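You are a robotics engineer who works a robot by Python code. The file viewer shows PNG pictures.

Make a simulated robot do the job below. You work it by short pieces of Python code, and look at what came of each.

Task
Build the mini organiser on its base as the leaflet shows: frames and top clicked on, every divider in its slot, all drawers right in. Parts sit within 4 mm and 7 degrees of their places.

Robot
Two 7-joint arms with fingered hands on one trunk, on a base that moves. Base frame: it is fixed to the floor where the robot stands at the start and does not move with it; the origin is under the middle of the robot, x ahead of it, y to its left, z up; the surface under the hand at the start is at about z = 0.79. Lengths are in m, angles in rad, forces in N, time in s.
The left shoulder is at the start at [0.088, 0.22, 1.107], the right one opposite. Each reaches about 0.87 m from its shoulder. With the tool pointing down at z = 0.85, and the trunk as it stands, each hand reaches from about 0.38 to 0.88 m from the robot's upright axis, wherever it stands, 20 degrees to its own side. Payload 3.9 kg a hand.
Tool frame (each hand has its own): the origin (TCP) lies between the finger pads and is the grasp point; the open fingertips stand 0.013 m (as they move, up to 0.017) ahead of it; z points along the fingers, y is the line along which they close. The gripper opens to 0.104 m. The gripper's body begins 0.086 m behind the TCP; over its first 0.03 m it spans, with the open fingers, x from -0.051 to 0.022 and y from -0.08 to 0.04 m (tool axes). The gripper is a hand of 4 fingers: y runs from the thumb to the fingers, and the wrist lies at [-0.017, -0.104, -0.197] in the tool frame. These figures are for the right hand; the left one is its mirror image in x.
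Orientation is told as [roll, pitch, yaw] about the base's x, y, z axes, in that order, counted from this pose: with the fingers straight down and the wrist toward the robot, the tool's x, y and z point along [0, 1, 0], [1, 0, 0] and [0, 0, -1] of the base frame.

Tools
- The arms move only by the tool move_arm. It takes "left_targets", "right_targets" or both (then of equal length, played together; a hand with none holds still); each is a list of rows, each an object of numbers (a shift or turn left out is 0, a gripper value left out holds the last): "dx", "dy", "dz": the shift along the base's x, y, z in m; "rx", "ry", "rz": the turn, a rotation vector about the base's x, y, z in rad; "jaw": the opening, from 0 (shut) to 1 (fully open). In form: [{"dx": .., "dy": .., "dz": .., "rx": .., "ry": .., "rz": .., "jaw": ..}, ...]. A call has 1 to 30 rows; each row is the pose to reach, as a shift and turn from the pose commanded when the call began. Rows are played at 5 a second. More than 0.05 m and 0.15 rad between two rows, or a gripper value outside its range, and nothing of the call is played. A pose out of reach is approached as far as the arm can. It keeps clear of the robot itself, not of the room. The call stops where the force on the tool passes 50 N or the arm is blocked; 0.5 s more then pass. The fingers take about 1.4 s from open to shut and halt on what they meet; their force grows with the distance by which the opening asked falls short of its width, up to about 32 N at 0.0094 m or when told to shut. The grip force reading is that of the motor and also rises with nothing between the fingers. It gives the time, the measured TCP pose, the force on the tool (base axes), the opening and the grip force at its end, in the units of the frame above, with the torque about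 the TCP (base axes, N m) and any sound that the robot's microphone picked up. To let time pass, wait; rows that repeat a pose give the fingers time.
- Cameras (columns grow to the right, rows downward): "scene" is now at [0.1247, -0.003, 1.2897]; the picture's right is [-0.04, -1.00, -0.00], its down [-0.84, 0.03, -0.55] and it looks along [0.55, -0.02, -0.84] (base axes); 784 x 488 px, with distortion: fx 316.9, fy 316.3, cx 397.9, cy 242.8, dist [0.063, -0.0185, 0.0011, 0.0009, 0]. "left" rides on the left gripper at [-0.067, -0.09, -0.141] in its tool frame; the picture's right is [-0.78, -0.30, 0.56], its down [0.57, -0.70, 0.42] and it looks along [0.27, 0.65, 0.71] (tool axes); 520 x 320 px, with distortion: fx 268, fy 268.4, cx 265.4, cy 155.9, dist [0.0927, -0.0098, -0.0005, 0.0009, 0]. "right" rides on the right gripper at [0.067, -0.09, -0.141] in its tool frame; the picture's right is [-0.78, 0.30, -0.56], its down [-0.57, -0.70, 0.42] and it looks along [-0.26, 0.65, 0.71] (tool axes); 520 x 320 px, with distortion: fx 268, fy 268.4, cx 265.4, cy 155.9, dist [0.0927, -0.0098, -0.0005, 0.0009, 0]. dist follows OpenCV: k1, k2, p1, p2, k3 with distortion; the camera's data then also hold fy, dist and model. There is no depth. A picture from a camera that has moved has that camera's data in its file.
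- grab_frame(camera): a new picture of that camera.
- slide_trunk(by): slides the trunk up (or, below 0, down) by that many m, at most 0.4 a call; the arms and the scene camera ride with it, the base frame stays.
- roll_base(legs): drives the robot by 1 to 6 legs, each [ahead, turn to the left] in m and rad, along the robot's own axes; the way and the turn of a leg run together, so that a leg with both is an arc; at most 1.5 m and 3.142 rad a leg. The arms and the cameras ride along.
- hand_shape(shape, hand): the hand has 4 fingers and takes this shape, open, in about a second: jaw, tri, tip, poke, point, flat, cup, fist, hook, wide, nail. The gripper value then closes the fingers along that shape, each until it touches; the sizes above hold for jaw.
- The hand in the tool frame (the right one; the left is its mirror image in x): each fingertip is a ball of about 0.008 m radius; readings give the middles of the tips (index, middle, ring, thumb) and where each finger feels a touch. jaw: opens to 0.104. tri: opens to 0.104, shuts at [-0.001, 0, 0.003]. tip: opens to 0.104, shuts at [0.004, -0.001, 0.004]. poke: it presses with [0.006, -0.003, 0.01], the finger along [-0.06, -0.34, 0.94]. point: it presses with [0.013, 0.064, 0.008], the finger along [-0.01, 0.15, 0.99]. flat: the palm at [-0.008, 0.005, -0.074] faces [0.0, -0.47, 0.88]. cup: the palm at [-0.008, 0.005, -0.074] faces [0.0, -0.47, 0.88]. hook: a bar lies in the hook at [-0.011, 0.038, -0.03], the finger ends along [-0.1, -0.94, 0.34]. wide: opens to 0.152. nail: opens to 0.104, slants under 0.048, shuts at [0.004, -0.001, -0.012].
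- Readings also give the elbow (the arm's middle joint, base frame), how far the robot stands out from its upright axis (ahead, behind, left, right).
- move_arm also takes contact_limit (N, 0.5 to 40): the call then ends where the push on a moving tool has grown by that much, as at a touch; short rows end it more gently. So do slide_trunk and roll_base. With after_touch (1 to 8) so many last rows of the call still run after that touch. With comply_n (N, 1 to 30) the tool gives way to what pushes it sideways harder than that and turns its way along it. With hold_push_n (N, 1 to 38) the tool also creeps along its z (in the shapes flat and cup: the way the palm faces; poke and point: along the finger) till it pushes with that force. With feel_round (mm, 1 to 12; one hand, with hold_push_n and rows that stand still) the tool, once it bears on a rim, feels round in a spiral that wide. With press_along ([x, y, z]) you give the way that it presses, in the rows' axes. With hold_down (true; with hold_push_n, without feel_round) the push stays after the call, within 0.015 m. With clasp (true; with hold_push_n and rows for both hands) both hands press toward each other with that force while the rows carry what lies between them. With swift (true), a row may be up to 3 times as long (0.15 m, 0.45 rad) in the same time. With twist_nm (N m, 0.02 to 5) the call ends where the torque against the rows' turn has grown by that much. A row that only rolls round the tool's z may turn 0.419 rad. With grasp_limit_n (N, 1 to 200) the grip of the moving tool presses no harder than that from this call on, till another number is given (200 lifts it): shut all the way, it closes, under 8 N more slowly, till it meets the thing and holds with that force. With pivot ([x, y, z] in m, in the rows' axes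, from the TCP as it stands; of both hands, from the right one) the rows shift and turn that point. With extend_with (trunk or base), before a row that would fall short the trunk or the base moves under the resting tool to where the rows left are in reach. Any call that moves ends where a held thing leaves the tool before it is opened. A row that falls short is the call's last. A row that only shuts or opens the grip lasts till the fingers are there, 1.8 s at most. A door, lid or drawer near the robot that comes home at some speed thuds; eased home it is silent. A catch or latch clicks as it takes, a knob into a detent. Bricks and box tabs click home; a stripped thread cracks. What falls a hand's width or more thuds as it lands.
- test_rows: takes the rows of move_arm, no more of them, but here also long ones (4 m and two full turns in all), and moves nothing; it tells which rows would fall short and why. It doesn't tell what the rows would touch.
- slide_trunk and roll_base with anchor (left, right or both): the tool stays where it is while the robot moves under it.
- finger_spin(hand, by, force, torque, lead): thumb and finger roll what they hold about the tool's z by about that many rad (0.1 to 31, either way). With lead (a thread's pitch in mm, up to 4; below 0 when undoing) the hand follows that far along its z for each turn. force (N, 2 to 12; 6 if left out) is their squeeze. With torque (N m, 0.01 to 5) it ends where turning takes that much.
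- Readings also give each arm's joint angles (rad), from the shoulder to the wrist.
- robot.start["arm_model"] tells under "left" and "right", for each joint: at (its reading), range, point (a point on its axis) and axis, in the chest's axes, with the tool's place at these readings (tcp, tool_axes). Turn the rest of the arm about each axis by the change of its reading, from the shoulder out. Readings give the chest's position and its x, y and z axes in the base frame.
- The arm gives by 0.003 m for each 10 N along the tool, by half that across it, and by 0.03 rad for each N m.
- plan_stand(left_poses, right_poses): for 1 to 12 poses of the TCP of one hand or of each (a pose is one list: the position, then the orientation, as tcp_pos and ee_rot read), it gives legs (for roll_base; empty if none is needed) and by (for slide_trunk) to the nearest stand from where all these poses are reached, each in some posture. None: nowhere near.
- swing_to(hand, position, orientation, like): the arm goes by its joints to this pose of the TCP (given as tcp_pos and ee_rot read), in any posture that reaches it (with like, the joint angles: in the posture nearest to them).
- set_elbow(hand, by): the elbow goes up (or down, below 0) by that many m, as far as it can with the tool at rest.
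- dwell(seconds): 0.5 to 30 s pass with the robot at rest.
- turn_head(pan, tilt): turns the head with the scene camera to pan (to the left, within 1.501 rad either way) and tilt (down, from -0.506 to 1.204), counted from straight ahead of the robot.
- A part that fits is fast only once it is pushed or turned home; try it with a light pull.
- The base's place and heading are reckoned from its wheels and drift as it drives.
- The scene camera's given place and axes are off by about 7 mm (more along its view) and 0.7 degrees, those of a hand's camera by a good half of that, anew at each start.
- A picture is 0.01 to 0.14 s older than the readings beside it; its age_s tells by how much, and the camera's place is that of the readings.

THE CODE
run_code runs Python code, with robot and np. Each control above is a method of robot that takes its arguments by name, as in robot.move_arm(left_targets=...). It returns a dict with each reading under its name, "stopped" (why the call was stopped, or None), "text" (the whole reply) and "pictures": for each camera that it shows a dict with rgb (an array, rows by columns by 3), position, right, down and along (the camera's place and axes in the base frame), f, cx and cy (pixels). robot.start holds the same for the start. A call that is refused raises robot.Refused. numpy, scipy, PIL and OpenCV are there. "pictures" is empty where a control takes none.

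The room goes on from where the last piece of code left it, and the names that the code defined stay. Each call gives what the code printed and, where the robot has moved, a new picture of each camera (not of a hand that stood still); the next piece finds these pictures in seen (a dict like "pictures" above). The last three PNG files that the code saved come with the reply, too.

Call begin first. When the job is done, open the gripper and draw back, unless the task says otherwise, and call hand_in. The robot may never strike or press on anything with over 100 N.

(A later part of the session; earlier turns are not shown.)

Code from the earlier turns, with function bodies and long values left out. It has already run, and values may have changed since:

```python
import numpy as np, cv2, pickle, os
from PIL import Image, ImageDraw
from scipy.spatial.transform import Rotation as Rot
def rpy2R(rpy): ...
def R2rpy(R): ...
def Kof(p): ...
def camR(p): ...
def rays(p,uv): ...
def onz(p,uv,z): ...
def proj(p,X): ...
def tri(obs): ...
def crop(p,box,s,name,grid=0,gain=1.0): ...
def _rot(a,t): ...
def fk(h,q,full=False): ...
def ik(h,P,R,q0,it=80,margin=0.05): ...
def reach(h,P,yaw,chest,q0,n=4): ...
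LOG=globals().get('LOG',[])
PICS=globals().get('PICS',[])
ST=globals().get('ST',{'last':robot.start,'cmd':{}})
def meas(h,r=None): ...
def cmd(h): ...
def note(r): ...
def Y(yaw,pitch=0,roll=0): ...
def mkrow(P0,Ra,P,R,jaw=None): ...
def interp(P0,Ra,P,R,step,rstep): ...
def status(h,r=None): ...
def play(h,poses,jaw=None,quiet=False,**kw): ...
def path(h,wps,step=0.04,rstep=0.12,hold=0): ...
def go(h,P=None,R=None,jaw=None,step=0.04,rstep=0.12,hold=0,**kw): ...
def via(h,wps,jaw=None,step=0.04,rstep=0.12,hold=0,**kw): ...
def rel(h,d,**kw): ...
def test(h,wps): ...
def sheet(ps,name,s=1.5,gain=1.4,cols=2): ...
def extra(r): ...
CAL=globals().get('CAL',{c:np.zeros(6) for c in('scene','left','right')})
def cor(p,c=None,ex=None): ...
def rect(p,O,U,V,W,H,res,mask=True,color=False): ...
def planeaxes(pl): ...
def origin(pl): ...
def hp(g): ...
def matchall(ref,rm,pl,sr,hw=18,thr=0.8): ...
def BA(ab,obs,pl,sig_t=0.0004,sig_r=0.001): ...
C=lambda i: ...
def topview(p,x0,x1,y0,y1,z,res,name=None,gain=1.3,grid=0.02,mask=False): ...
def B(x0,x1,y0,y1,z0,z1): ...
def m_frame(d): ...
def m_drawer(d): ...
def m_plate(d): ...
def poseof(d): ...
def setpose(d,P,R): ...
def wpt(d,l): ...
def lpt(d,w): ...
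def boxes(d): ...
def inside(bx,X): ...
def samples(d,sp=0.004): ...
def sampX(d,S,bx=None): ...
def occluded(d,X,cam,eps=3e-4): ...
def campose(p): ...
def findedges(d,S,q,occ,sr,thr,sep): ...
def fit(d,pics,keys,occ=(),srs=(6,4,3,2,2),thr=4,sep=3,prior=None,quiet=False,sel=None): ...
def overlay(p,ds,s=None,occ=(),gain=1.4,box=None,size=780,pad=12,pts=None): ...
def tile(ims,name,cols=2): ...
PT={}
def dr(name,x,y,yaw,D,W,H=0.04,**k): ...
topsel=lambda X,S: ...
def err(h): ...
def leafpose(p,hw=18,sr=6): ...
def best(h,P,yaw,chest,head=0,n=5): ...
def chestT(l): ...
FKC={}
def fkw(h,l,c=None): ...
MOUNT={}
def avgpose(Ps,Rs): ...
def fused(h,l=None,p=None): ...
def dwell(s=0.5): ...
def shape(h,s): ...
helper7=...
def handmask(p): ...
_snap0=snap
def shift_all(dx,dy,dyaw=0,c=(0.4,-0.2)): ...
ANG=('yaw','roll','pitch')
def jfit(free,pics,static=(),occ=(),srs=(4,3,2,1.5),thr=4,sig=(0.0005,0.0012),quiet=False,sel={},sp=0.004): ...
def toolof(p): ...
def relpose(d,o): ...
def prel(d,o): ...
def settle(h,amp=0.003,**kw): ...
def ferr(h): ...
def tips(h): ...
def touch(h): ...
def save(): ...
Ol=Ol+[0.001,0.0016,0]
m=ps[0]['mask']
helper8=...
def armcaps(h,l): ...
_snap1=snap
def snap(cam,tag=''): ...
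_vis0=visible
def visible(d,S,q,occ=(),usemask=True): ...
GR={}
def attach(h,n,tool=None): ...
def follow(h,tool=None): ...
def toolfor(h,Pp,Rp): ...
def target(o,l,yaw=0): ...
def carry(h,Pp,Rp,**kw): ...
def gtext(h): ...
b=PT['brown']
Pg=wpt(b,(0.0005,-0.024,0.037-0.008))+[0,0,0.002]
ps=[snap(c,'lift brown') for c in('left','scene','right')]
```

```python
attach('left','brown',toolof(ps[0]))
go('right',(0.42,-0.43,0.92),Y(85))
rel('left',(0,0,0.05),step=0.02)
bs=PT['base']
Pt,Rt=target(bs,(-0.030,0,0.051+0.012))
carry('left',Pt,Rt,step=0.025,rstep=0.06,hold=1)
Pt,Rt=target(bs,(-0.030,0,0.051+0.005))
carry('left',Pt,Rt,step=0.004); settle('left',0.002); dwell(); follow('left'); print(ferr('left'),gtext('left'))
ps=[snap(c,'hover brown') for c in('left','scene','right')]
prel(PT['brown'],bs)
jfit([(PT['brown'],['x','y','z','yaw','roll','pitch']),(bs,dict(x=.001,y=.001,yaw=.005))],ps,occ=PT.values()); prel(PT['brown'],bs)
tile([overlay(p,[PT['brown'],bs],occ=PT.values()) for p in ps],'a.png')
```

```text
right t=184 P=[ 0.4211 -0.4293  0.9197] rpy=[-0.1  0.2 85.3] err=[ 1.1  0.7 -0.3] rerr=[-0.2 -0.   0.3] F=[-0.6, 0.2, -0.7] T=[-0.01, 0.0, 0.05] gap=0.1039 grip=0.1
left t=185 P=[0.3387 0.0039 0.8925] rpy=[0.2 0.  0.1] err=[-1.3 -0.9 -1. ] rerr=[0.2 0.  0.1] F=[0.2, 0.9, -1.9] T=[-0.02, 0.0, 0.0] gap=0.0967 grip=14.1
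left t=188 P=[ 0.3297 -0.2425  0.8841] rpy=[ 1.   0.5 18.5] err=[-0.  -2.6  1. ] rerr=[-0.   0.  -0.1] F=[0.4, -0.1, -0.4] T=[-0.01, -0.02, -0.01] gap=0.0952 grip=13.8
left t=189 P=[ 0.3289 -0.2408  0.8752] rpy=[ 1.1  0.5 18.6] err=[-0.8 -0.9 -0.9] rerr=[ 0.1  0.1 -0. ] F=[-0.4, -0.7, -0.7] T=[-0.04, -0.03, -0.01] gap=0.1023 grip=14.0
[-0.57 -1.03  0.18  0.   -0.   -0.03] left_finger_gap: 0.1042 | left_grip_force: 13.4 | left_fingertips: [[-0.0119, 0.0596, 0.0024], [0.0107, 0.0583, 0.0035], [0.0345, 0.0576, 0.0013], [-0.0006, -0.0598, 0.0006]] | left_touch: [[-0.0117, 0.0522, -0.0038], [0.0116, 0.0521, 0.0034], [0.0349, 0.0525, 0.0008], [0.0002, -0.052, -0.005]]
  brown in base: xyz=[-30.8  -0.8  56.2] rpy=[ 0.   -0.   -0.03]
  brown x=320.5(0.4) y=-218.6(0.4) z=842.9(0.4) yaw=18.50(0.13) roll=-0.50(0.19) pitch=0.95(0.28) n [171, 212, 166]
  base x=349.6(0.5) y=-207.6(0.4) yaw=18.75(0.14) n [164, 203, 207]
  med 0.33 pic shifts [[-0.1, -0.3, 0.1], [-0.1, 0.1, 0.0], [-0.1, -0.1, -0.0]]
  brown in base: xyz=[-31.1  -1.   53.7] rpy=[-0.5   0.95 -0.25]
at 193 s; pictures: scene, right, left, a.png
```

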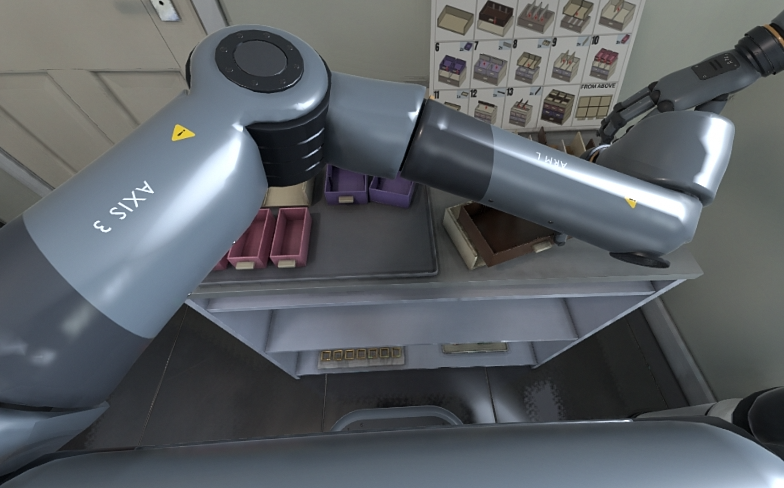

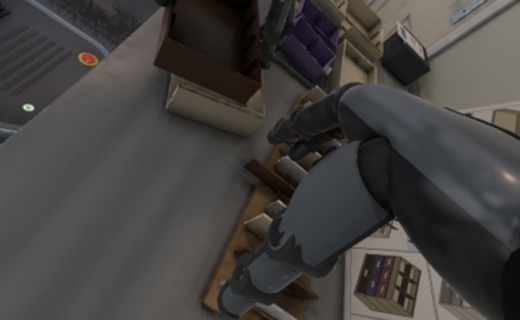

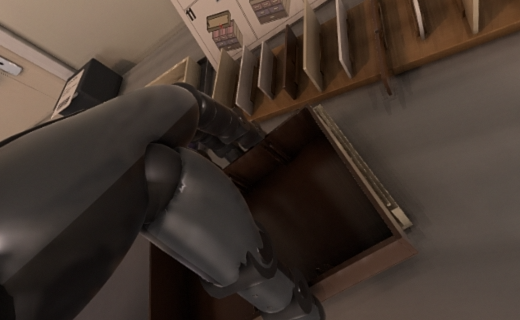

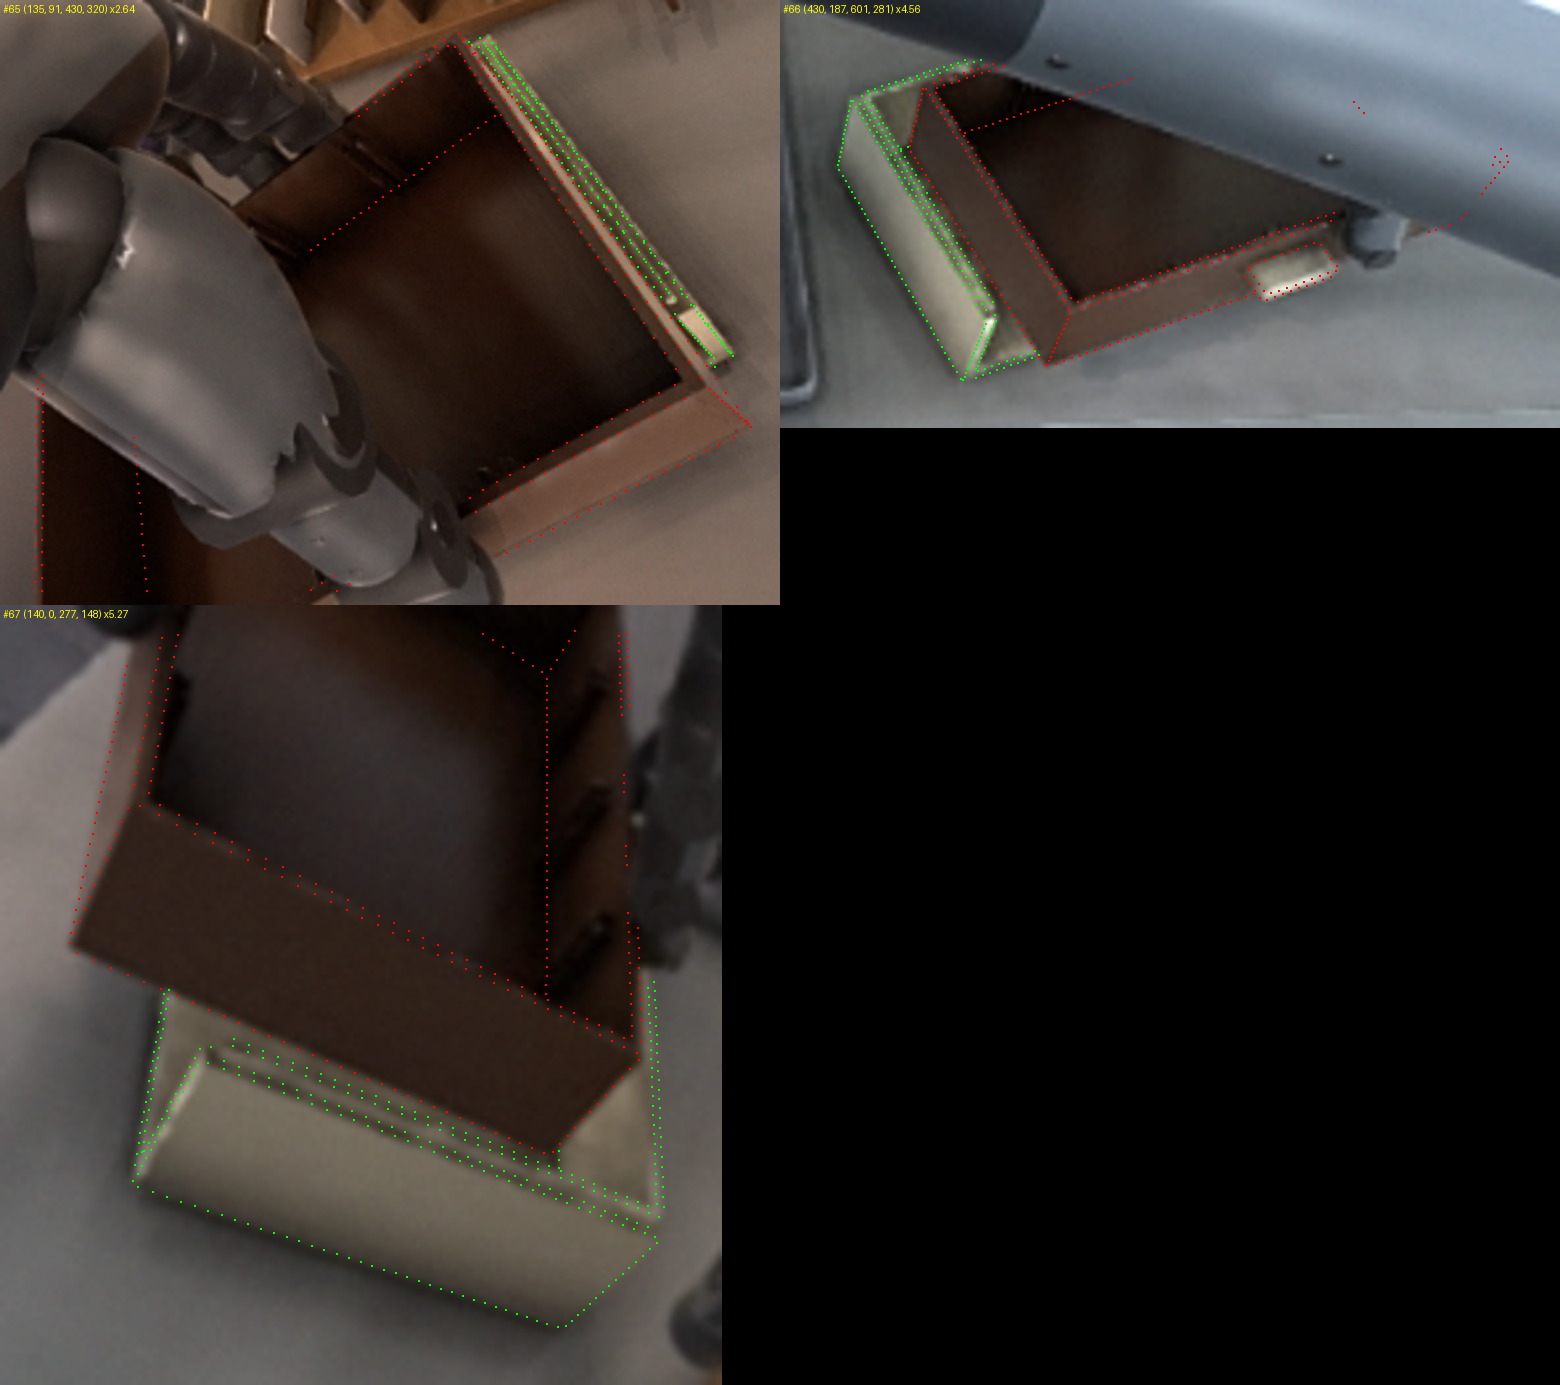

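```python
attach('left','brown',toolof(ps[0]))
Pt,Rt=target(bs,(-0.030,0.0003,0.054)); carry('left',Pt,Rt,hold=1); print(ferr('left'))
Pt,Rt=target(bs,(-0.030,0.0003,0.040)); r=carry('left',Pt,Rt,step=0.002,contact_limit=3); prel(PT['brown'],bs)
if not r['stopped']:
    Pt,Rt=target(bs,(-0.030,0.0003,0.002)); r=carry('left',Pt,Rt,step=0.002,contact_limit=3); prel(PT['brown'],bs)
dwell(); print(status('left'),gtext('left'))
ps=[snap(c,'brown down') for c in('left','scene','right')]
jfit([(PT['brown'],['x','y','z','yaw','roll','pitch']),(bs,dict(x=.001,y=.001,yaw=.005))],ps,occ=PT.values()); prel(PT['brown'],bs)
tile([overlay(p,[PT['brown'],bs],occ=PT.values()) for p in ps],'a.png')
```

```text
left t=194 P=[ 0.3303 -0.2412  0.8754] rpy=[ 1.8 -0.4 18.6] err=[ 0.7 -0.8 -0.8] rerr=[ 0.2  0.1 -0.1] F=[-0.2, -0.5, -1.2] T=[-0.05, 0.02, 0.02] gap=0.1049 grip=14.0
[-0.03 -0.28 -1.32  0.24  0.18 -0.15]
left t=196 P=[ 0.3283 -0.2423  0.8623] rpy=[ 1.5 -0.6 18.6] err=[-1.3 -1.9  0.1] rerr=[ 0.  -0.1 -0.2] F=[-0.3, 1.0, 1.0] T=[-0.06, -0.14, 0.06] gap=0.1044 grip=14.2
  brown in base: xyz=[-31.6  -0.2  40.2] rpy=[-0.04 -0.16 -0.1 ]
  STOP stopped in row 4 (left hand): the force on the tool changed by as much as was asked; the commanded pose now lies on the row's line, as far along as the tool got 0.0365 stopped in row 4 (left hand): the force on the tool changed by as much as was asked; the commanded pose now lies on the row's line, as far along as the tool got
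left t=197 P=[ 0.3296 -0.2422  0.8606] rpy=[ 1.1 -1.  18.7] err=[0. 0. 0.] rerr=[0. 0. 0.] F=[0.0, 0.9, 0.5] T=[-0.06, -0.12, 0.03] gap=0.1041 grip=13.4
  brown in base: xyz=[-30.3  -0.1  38.1] rpy=[-0.37 -0.56 -0.04]
left t=198 P=[ 0.3296 -0.2421  0.8608] rpy=[ 1.5 -0.9 18.7] err=[0.  0.1 0.2] rerr=[0.3 0.2 0. ] F=[-0.1, 0.7, 1.3] T=[-0.06, -0.15, 0.05] gap=0.1034 grip=13.8 left_finger_gap: 0.1034 | left_grip_force: 13.8 | left_fingertips: [[-0.0119, 0.0596, 0.0024], [0.0105, 0.0576, 0.0035], [0.0338, 0.0527, 0.001], [-0.0006, -0.0605, 0.0016]] | left_touch: [[-0.0126, 0.0523, -0.0037], [0.011, 0.0519, 0.0036], -, [-0.0015, -0.0518, -0.0033]]
  brown x=320.2(0.6) y=-218.5(0.6) z=828.8(0.8) yaw=20.26(0.27) roll=-3.06(0.61) pitch=-2.91(0.49) n [81, 141, 68]
  base x=349.7(0.5) y=-208.4(0.4) yaw=18.76(0.18) n [80, 199, 188]
  med 0.51 pic shifts [[-0.1, 0.2, 0.0], [-0.1, 0.0, -0.0], [0.1, 0.2, 0.0]]
  brown in base: xyz=[-31.2  -0.2  39.6] rpy=[-3.06 -2.91  1.5 ]
at 198 s; pictures: scene, left, a.png
```

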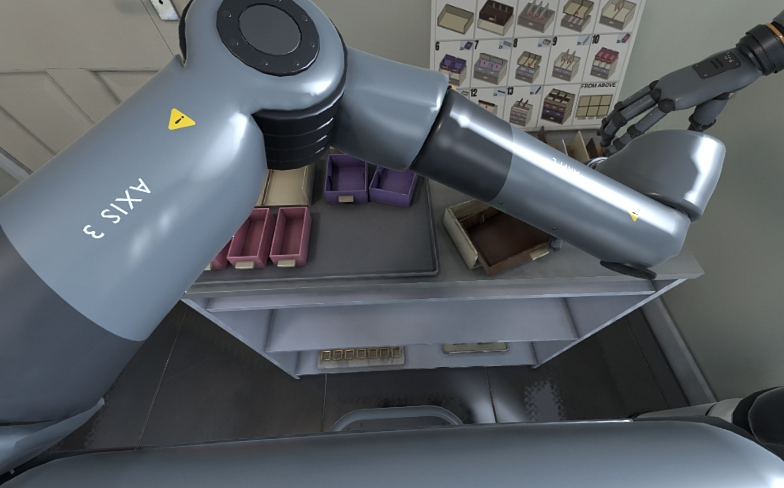

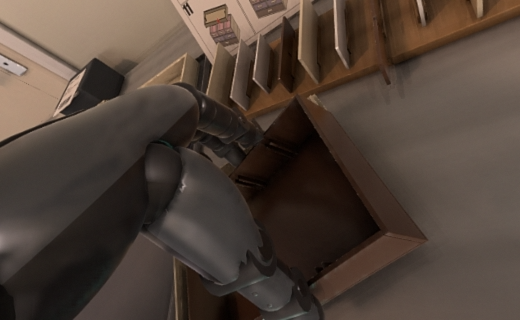

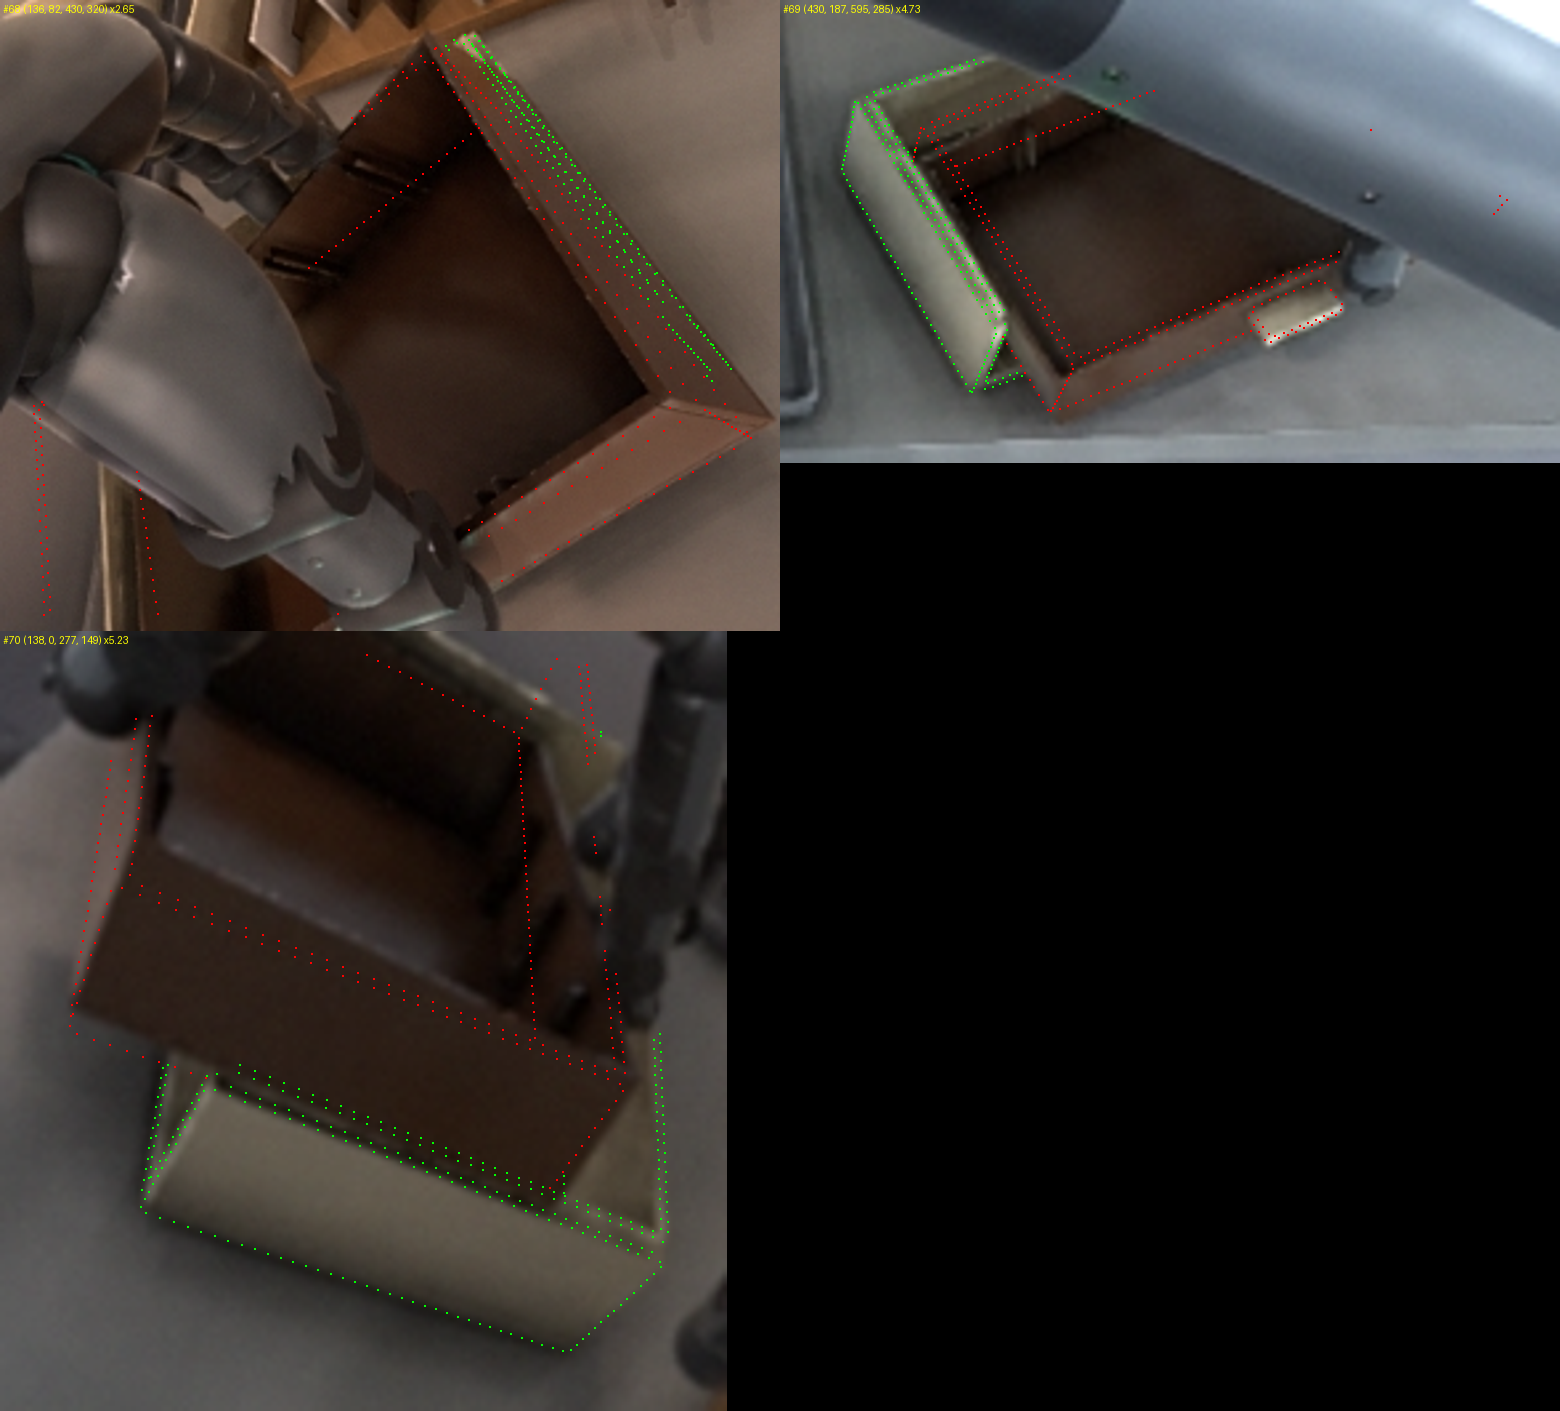

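```python
b=PT['brown']; bestd=None
for ro in(-9,-12,-15):
    P,R=fused('left'); Rb=poseof(bs)[1]@Rot.from_euler('x',np.radians(ro)).as_matrix()
    piv=P+R@np.array([-0.005,0,-0.004]); setpose(b,piv-Rb@np.array([0,-0.028,0.037]),Rb)
    jfit([(b,['x','y','z','yaw','roll','pitch'])],ps,static=[bs],occ=PT.values(),srs=(8,6,4,3,2,1.5)); prel(b,bs)
tile([overlay(p,[PT['brown'],bs],occ=PT.values()) for p in ps],'a.png')
print((lpt(bs,wpt(b,[(x,y,z) for x in(-.0515,.0515) for y in(-.0837,.0837) for z in(0,.037)]))*1000).round(1))
```

```text
brown x=322.1(0.4) y=-225.5(0.3) z=822.8(0.5) yaw=18.95(0.20) roll=-12.62(0.25) pitch=0.70(0.24) n [157, 209, 174]
  med 0.48 pic shifts [[-0.6, 0.4, 0.2], [-0.1, -0.1, 0.0], [-0.1, 0.0, -0.1]]
  brown in base: xyz=[-31.6  -7.3  33.6] rpy=[-12.62   0.7    0.19]
  brown x=322.5(0.4) y=-225.8(0.3) z=822.1(0.5) yaw=18.75(0.19) roll=-13.19(0.27) pitch=0.66(0.24) n [158, 207, 170]
  med 0.45 pic shifts [[-0.5, 0.4, 0.2], [-0.1, -0.1, 0.0], [-0.2, 0.0, -0.1]]
  brown in base: xyz=[-31.4  -7.8  32.9] rpy=[-13.19   0.66  -0.01]
  brown x=324.1(0.4) y=-228.2(0.3) z=819.5(0.4) yaw=18.27(0.14) roll=-15.23(0.19) pitch=0.57(0.23) n [164, 209, 201]
  med 0.38 pic shifts [[0.0, 0.1, 0.2], [-0.1, 0.0, 0.0], [-0.1, 0.1, -0.1]]
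  brown in base: xyz=[-30.6 -10.6  30.4] rpy=[-15.23   0.57  -0.49]
[[-82.5 -90.9  52.9]
 [-82.1 -81.2  88.6]
 [-81.6  70.6   8.9]
 [-81.2  80.3  44.6]
 [ 20.4 -91.8  51.8]
 [ 20.9 -82.1  87.5]
 [ 21.4  69.7   7.8]
 [ 21.8  79.4  43.5]]
at 198 s; pictures: a.png
```

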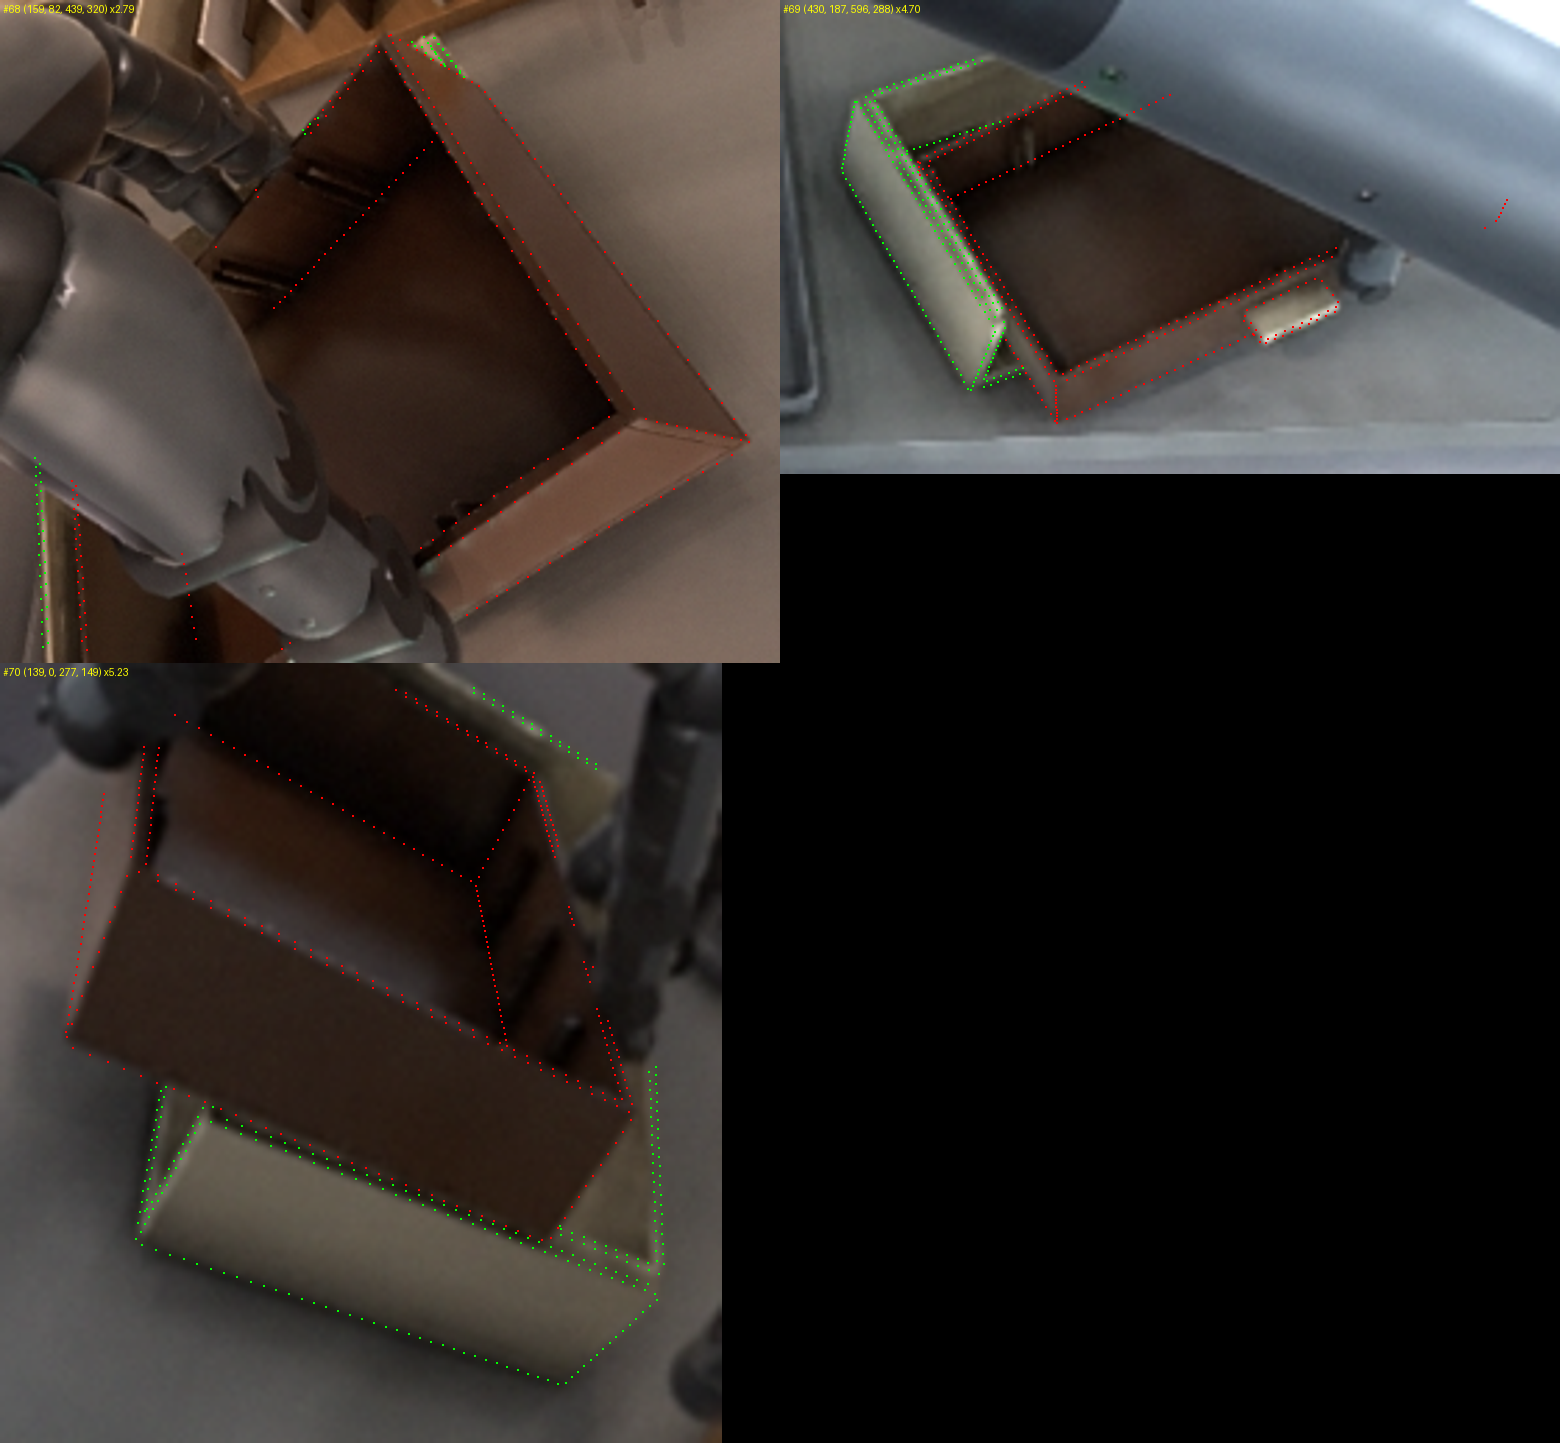

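```python
def look(h,n,tag='',cams=('left','scene','right'),srs=(5,3,2,1.5),static=None,show=True,freebase=None,quiet=False,pr=None):
    follow(h); ps=[snap(c,tag) for c in cams]; st=static if static is not None else [PT['base']]
    jfit([(PT[n],pr or ['x','y','z','yaw','roll','pitch'])],ps,static=st,occ=PT.values(),srs=srs,quiet=quiet)
    attach(h,n,toolof(ps[list(cams).index(h)])); prel(PT[n],st[0])
    if show: tile([overlay(p,[PT[n]]+list(st),occ=PT.values(),size=520) for p in ps],'a.png',3)
    return ps
def tgt(o,l,rpy=(0,0,0)):
    P,R=poseof(o); return wpt(o,l),R@Rot.from_euler('xyz',np.radians(rpy)).as_matrix()
attach('left','brown',toolof(ps[0]))
rel('left',(0,0,0.001),hold=2,grasp_limit_n=25); print(gtext('left'))
carry('left',*tgt(bs,(-0.030,-0.008,0.040),(-10,0,0)),step=0.002,rstep=0.02,hold=1); print(gtext('left'))
ps=look('left','brown')
```

```text
left t=199 P=[ 0.3293 -0.2418  0.8607] rpy=[ 1.6 -0.8 18.7] err=[-0.3  0.4 -0.9] rerr=[0.4 0.3 0. ] F=[-0.5, 0.0, -0.5] T=[-0.04, -0.03, -0.04] gap=0.1035 grip=24.8
left_finger_gap: 0.1035 | left_grip_force: 24.8 | left_fingertips: [[-0.0114, 0.0589, 0.0021], [0.0105, 0.0576, 0.0035], [0.0341, 0.0508, 0.0014], [0.0007, -0.0573, 0.0025]] | left_touch: [[-0.0129, 0.0527, -0.0038], [0.011, 0.0529, 0.0043], [0.0302, 0.0531, 0.0082], [-0.0017, -0.0508, -0.0026]]
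left t=201 P=[ 0.3289 -0.2421  0.8678] rpy=[ 7.3 -1.1 19.2] err=[-0.8  0.2 -1.1] rerr=[0.4 0.6 0.1] F=[0.3, 0.0, -1.7] T=[-0.02, -0.01, -0.01] gap=0.1035 grip=25.3
left_finger_gap: 0.1035 | left_grip_force: 25.3 | left_fingertips: [[-0.011, 0.0592, 0.0027], [0.0105, 0.0576, 0.0035], [0.0337, 0.0527, 0.0015], [0.0004, -0.0586, 0.002]] | left_touch: [[-0.0132, 0.0525, -0.0034], [0.0111, 0.0523, 0.0042], -, [-0.0007, -0.0511, -0.0034]]
  brown x=323.2(0.3) y=-224.9(0.3) z=828.9(0.4) yaw=18.82(0.15) roll=-8.54(0.20) pitch=-0.04(0.24) n [164, 202, 186]
  med 0.32 pic shifts [[-0.1, -0.1, 0.3], [-0.0, 0.0, -0.0], [-0.3, -0.0, -0.2]]
  brown in base: xyz=[-30.3  -7.2  39.7] rpy=[-8.54 -0.04  0.07]
at 201 s; pictures: scene, left, a.png
```

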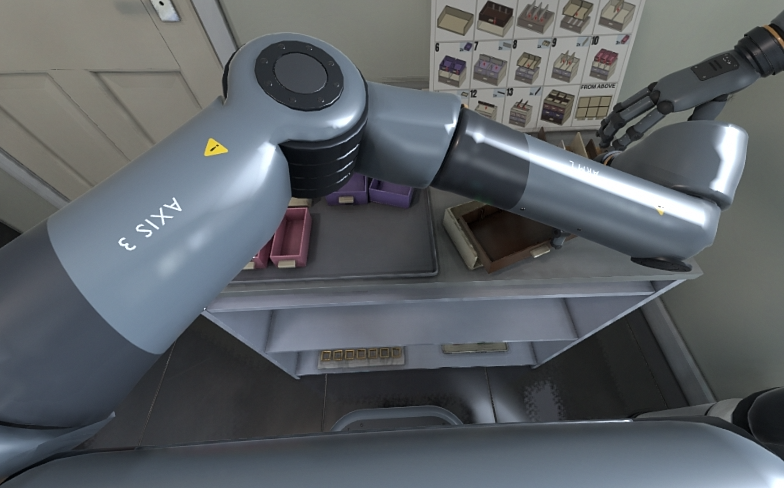

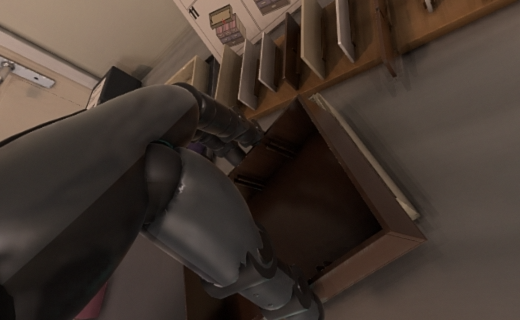

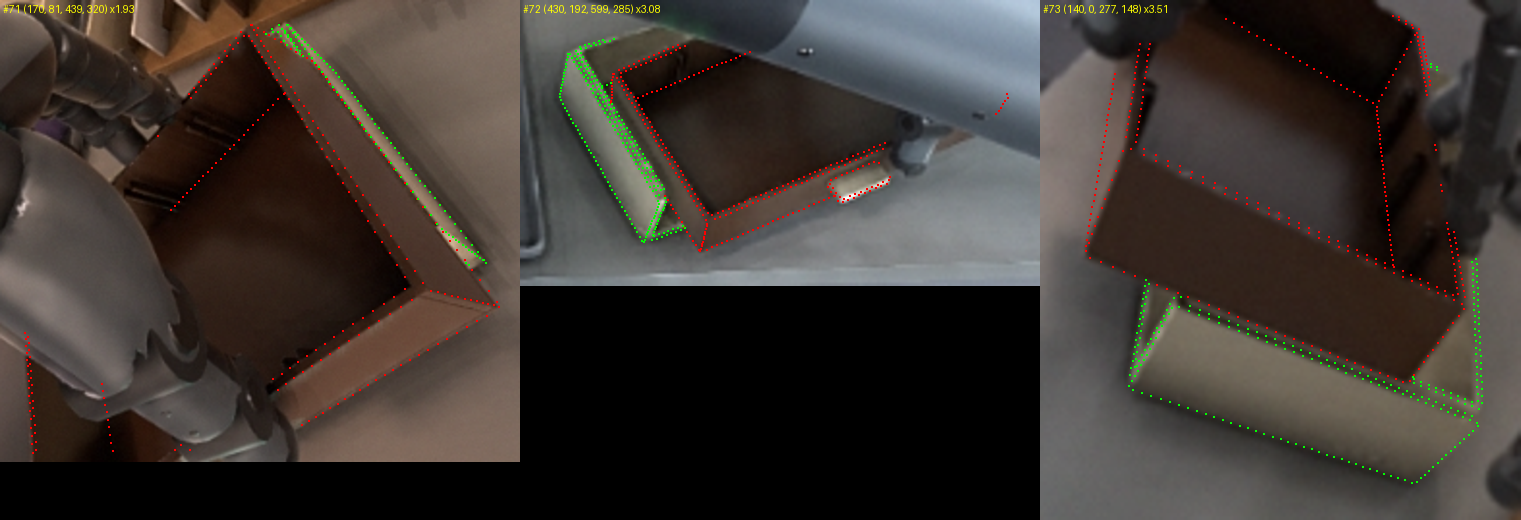

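```python
carry('left',*tgt(bs,(-0.030,-0.003,0.049),(-3,0,0)),step=0.002,rstep=0.02,hold=1); print(gtext('left'))
ps=look('left','brown',show=False)
carry('left',*tgt(bs,(-0.030,0.0012,0.049),(-3,0,0)),step=0.001,rstep=0.02,hold=1); print(gtext('left'))
ps=look('left','brown')
print((lpt(bs,wpt(b,[(x,y,z) for x in(-.0515,.0515) for y in(-.0837,.0837) for z in(0,)]))*1000).round(1))
```

```text
txt left hand out of reach, approached as far as the arm can: row 5 (row 5: the arm would meet the robot's body; short by 0.003 m and 0.052 rad)
left t=202 P=[ 0.3298 -0.2418  0.8706] rpy=[ 9.2 -1.  19.2] err=[ 0.9 -0.3 -4.8] rerr=[-3.5 -1.1  0.1] F=[0.4, 0.6, -0.9] T=[0.02, 0.0, -0.01] gap=0.1035 grip=25.1
left_finger_gap: 0.1035 | left_grip_force: 25.1 | left_fingertips: [[-0.011, 0.0592, 0.0027], [0.0105, 0.0576, 0.0035], [0.0344, 0.0502, 0.0009], [0.0011, -0.059, 0.0014]] | left_touch: [[-0.0128, 0.052, -0.0049], [0.0109, 0.052, 0.0044], -, [0.0005, -0.0513, -0.0026]]
  brown x=322.5(0.3) y=-223.1(0.3) z=831.8(0.4) yaw=18.89(0.15) roll=-6.06(0.22) pitch=0.17(0.24) n [162, 190, 187]
  med 0.32 pic shifts [[-0.1, -0.2, 0.0], [-0.0, 0.0, 0.0], [-0.2, -0.1, -0.1]]
  brown in base: xyz=[-30.5  -5.2  42.6] rpy=[-6.06  0.17  0.13]
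left t=204 P=[ 0.3301 -0.2388  0.8693] rpy=[ 8.7 -0.9 19.3] err=[ 2.3 -1.1 -5.6] rerr=[-3.5 -0.8  0.2] F=[-0.5, 0.2, -0.5] T=[0.02, -0.01, 0.01] gap=0.1035 grip=25.8
left_finger_gap: 0.1035 | left_grip_force: 25.8 | left_fingertips: [[-0.011, 0.0592, 0.0027], [0.0105, 0.0576, 0.0035], [0.0337, 0.0518, 0.0014], [0.0003, -0.0593, 0.0019]] | left_touch: [[-0.0128, 0.052, -0.0034], [0.0109, 0.0541, 0.0031], -, [-0.0012, -0.0512, -0.0036]]
  brown x=322.5(0.3) y=-219.8(0.3) z=830.6(0.4) yaw=18.78(0.15) roll=-6.59(0.22) pitch=0.37(0.25) n [167, 204, 183]
  med 0.35 pic shifts [[-0.1, 0.1, 0.2], [-0.0, -0.0, 0.0], [0.0, -0.1, 0.0]]
  brown in base: xyz=[-29.4  -2.1  41.5] rpy=[-6.59  0.37  0.02]
[[-80.8 -85.2  51.4]
 [-81.   81.1  32.2]
 [ 22.2 -85.2  50.7]
 [ 22.   81.1  31.5]]
at 204 s; pictures: scene, left, a.png
```

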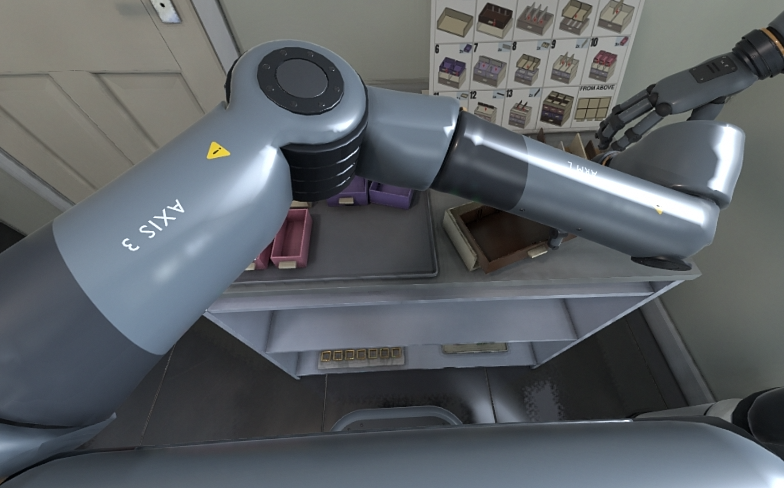

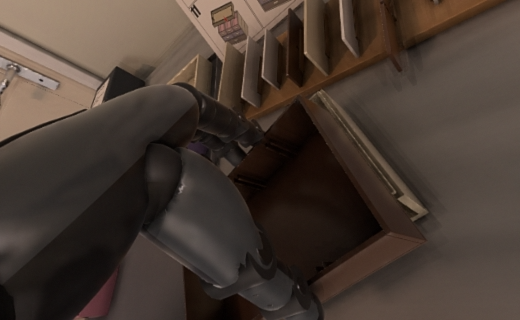

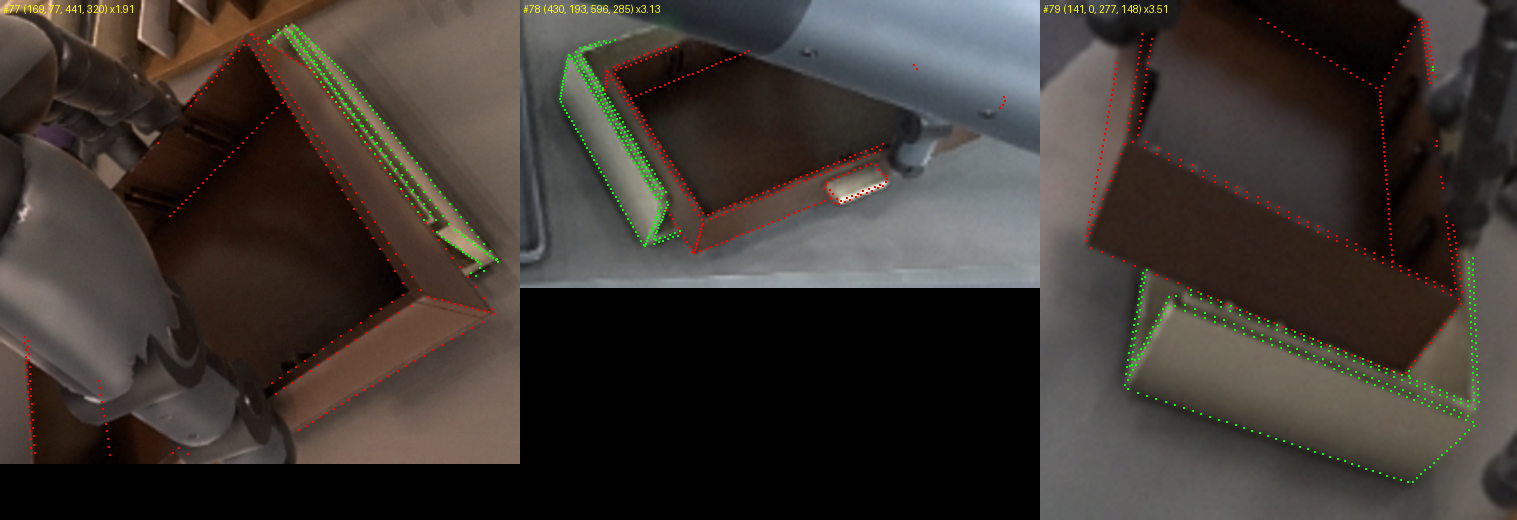

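```python
def play(h,poses,jaw=None,quiet=False,**kw):
    r=None
    for i in range(0,len(poses),30):
        P0,Ra=cmd(h); ch=poses[i:i+30]
        rows=[mkrow(P0,Ra,p[0],p[1],(p[2] if len(p)>2 else jaw)) for p in ch]
        r=note(robot.move_arm(**{h+'_targets':rows},**kw))
        ST['cmd'][h]=(np.array(ch[-1][0]),np.array(ch[-1][1]))
        Pm,Rm=fused(h); dev=np.linalg.norm(Pm-ST['cmd'][h][0]); short='out of reach' in r['text']; r['short']=short
        if r['stopped']:
            # commanded pose lies on the rows' line, as far along as the tool got
            line=[(P0,Ra)]+[(np.array(p[0]),p[1]) for p in ch]; bestp=None
            for (a,Ra_),(b_,Rb_) in zip(line[:-1],line[1:]):
                v=b_-a; s=np.clip((Pm-a)@v/max(v@v,1e-12),0,1); dd=np.linalg.norm(a+s*v-Pm)
                if bestp is None or dd<bestp[0]-1e-9: bestp=(dd,a+s*v,Rot.from_rotvec(s*Rot.from_matrix(Rb_@Ra_.T).as_rotvec()).as_matrix()@Ra_)
            ST['cmd'][h]=bestp[1:] if "on the row's line" in r['text'] and not kw.get('after_touch') else (Pm,Rm)
            print('  STOP',r['stopped'][:95] if 'changed by as much' in r['stopped'] else extra(r)); 
            if 'sound' in r['text'] or 'click' in r['text']: print('  txt',extra(r))
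            break
        if short or 'hold_push_n' in kw or 'comply_n' in kw or dev>0.012:
            print('  dev',round(dev,4),extra(r))
            if dev>0.003 or not short: ST['cmd'][h]=(Pm,Rm)
            if dev>0.012 and 'hold_push_n' not in kw: break
        elif extra(r): print('  txt',extra(r))
    if not quiet: print(status(h))
    return r
ST['cmd']['left']=toolof(ps[0])
def lrel(h,o,d,**kw): 
    r=rel(h,poseof(o)[1]@np.array(d,float),**kw)
    if h in GR: follow(h)
    return r
lrel('left',bs,(0,0.0018,0),step=0.001,hold=1); ps=look('left','brown',show=False)
lrel('left',bs,(0,0.0,-0.005),step=0.001,hold=1,contact_limit=2.5); ps=look('left','brown')
print((lpt(bs,wpt(b,[(x,y,z) for x in(-.0515,.0515) for y in(-.0837,.0837) for z in(0,)]))*1000).round(1))
```

```text
left t=205 P=[ 0.3281 -0.2354  0.8682] rpy=[ 8.7 -0.9 19.3] err=[-0.1  1.3 -1.1] rerr=[0. 0. 0.] F=[0.6, -0.2, -1.1] T=[0.0, -0.01, -0.03] gap=0.1038 grip=25.4
  brown x=321.4(0.3) y=-218.4(0.3) z=830.5(0.4) yaw=18.78(0.14) roll=-6.26(0.22) pitch=0.45(0.24) n [162, 210, 188]
  med 0.36 pic shifts [[0.7, -1.0, -0.2], [0.3, -0.1, -0.1], [-0.2, 0.5, 0.0]]
  brown in base: xyz=[-30.   -0.4  41.3] rpy=[-6.26  0.45  0.02]
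left t=207 P=[ 0.3291 -0.2359  0.8639] rpy=[ 8.7 -0.9 19.3] err=[ 0.9  0.8 -0.4] rerr=[0. 0. 0.] F=[1.3, -0.2, -1.3] T=[0.0, 0.0, -0.01] gap=0.1021 grip=24.6
  brown x=321.2(0.4) y=-219.0(0.3) z=827.1(0.5) yaw=18.87(0.16) roll=-7.51(0.21) pitch=0.42(0.44) n [130, 204, 154]
  med 0.4 pic shifts [[0.3, 0.2, -0.2], [0.5, -0.3, -0.1], [0.1, -0.0, -0.1]]
  brown in base: xyz=[-30.4  -1.   37.9] rpy=[-7.51  0.42  0.12]
[[-81.6 -84.   49.2]
 [-82.1  81.9  27.3]
 [ 21.4 -83.8  48.5]
 [ 20.9  82.1  26.6]]
at 207 s; pictures: scene, left, a.png
```

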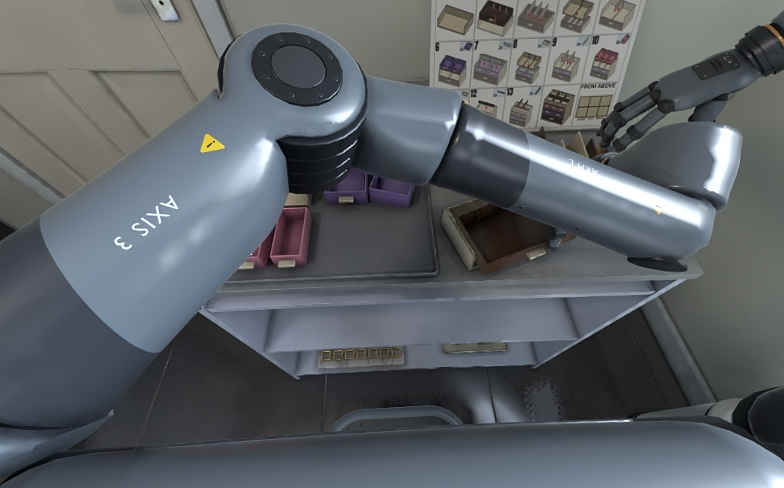

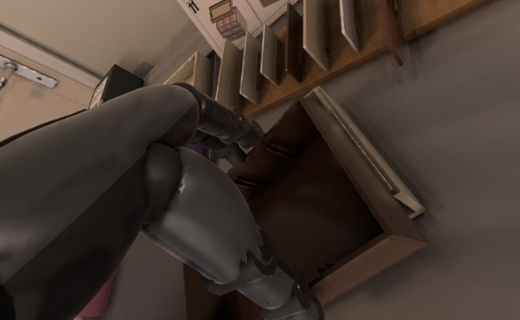

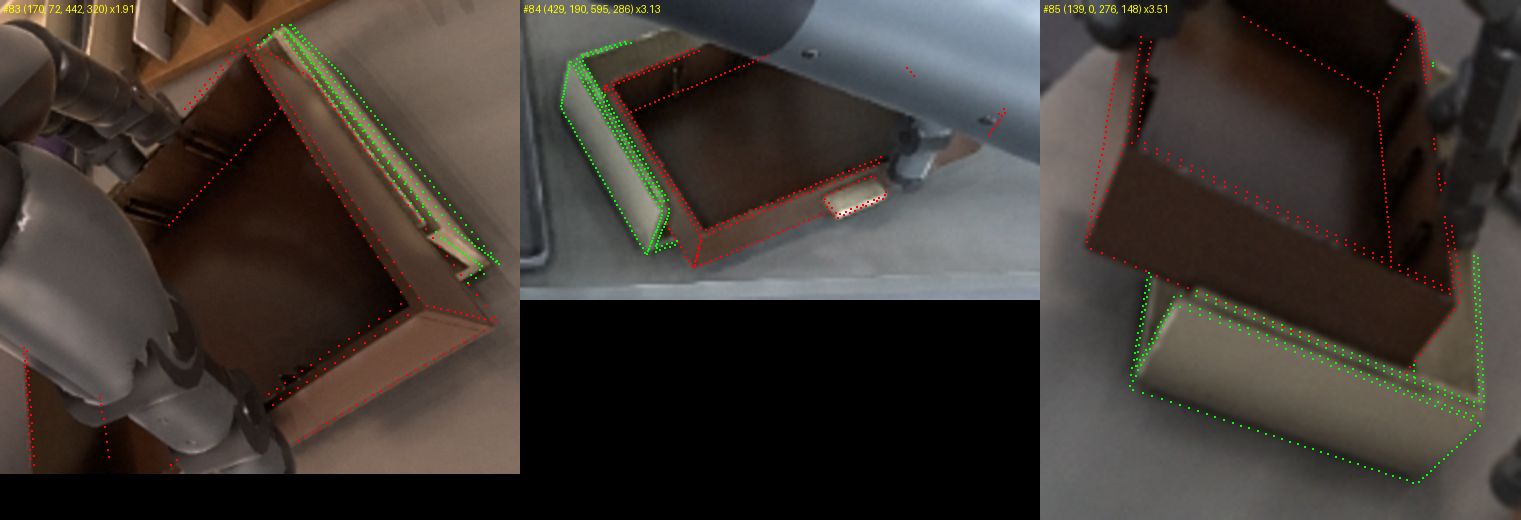

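```python
for p in ps: p.pop('ex',None)
jfit([(b,['x','y','z','yaw','roll','pitch']),(bs,dict(x=.003,y=.003,yaw=.02))],ps,occ=PT.values(),srs=(5,4,3,2,1.5)); prel(b,bs)
print((lpt(bs,wpt(b,[(x,y,z) for x in(-.0515,.0515) for y in(-.0837,.0837) for z in(0,)]))*1000).round(1)); print(gtext('left'))
tile([overlay(p,[b,bs],occ=PT.values(),size=520) for p in ps],'a.png',3)
tile([crop(PICS[i],(290,75,440,260),5,None,gain=2) for i in(80,83)],'b.png')
tile([crop(PICS[i],(145,20,280,145),5.5,None,gain=2) for i in(82,85)],'c.png')
```

```text
brown x=320.8(0.4) y=-218.4(0.5) z=827.2(0.5) yaw=18.83(0.15) roll=-7.50(0.20) pitch=0.26(0.24) n [157, 208, 142]
  base x=349.2(0.5) y=-207.5(0.4) yaw=19.08(0.20) n [118, 189, 215]
  med 0.4 pic shifts [[-0.4, 0.2, 0.3], [0.3, -0.2, -0.0], [-0.2, 0.1, -0.1]]
  brown in base: xyz=[-30.4  -1.   38. ] rpy=[-7.5   0.26 -0.24]
[[-82.2 -83.8  49.1]
 [-81.6  82.2  27.3]
 [ 20.8 -84.2  48.7]
 [ 21.4  81.8  26.8]]
left_finger_gap: 0.1021 | left_grip_force: 24.6 | left_fingertips: [[-0.012, 0.0579, 0.0025], [0.0109, 0.0569, 0.0047], [0.0336, 0.05, 0.001], [0.0, -0.0602, 0.0005]] | left_touch: [[-0.0133, 0.0507, -0.0029], [0.0107, 0.0512, 0.0045], -, [-0.0016, -0.0532, -0.0027]]
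at 207 s; pictures: a.png, b.png, c.png
```

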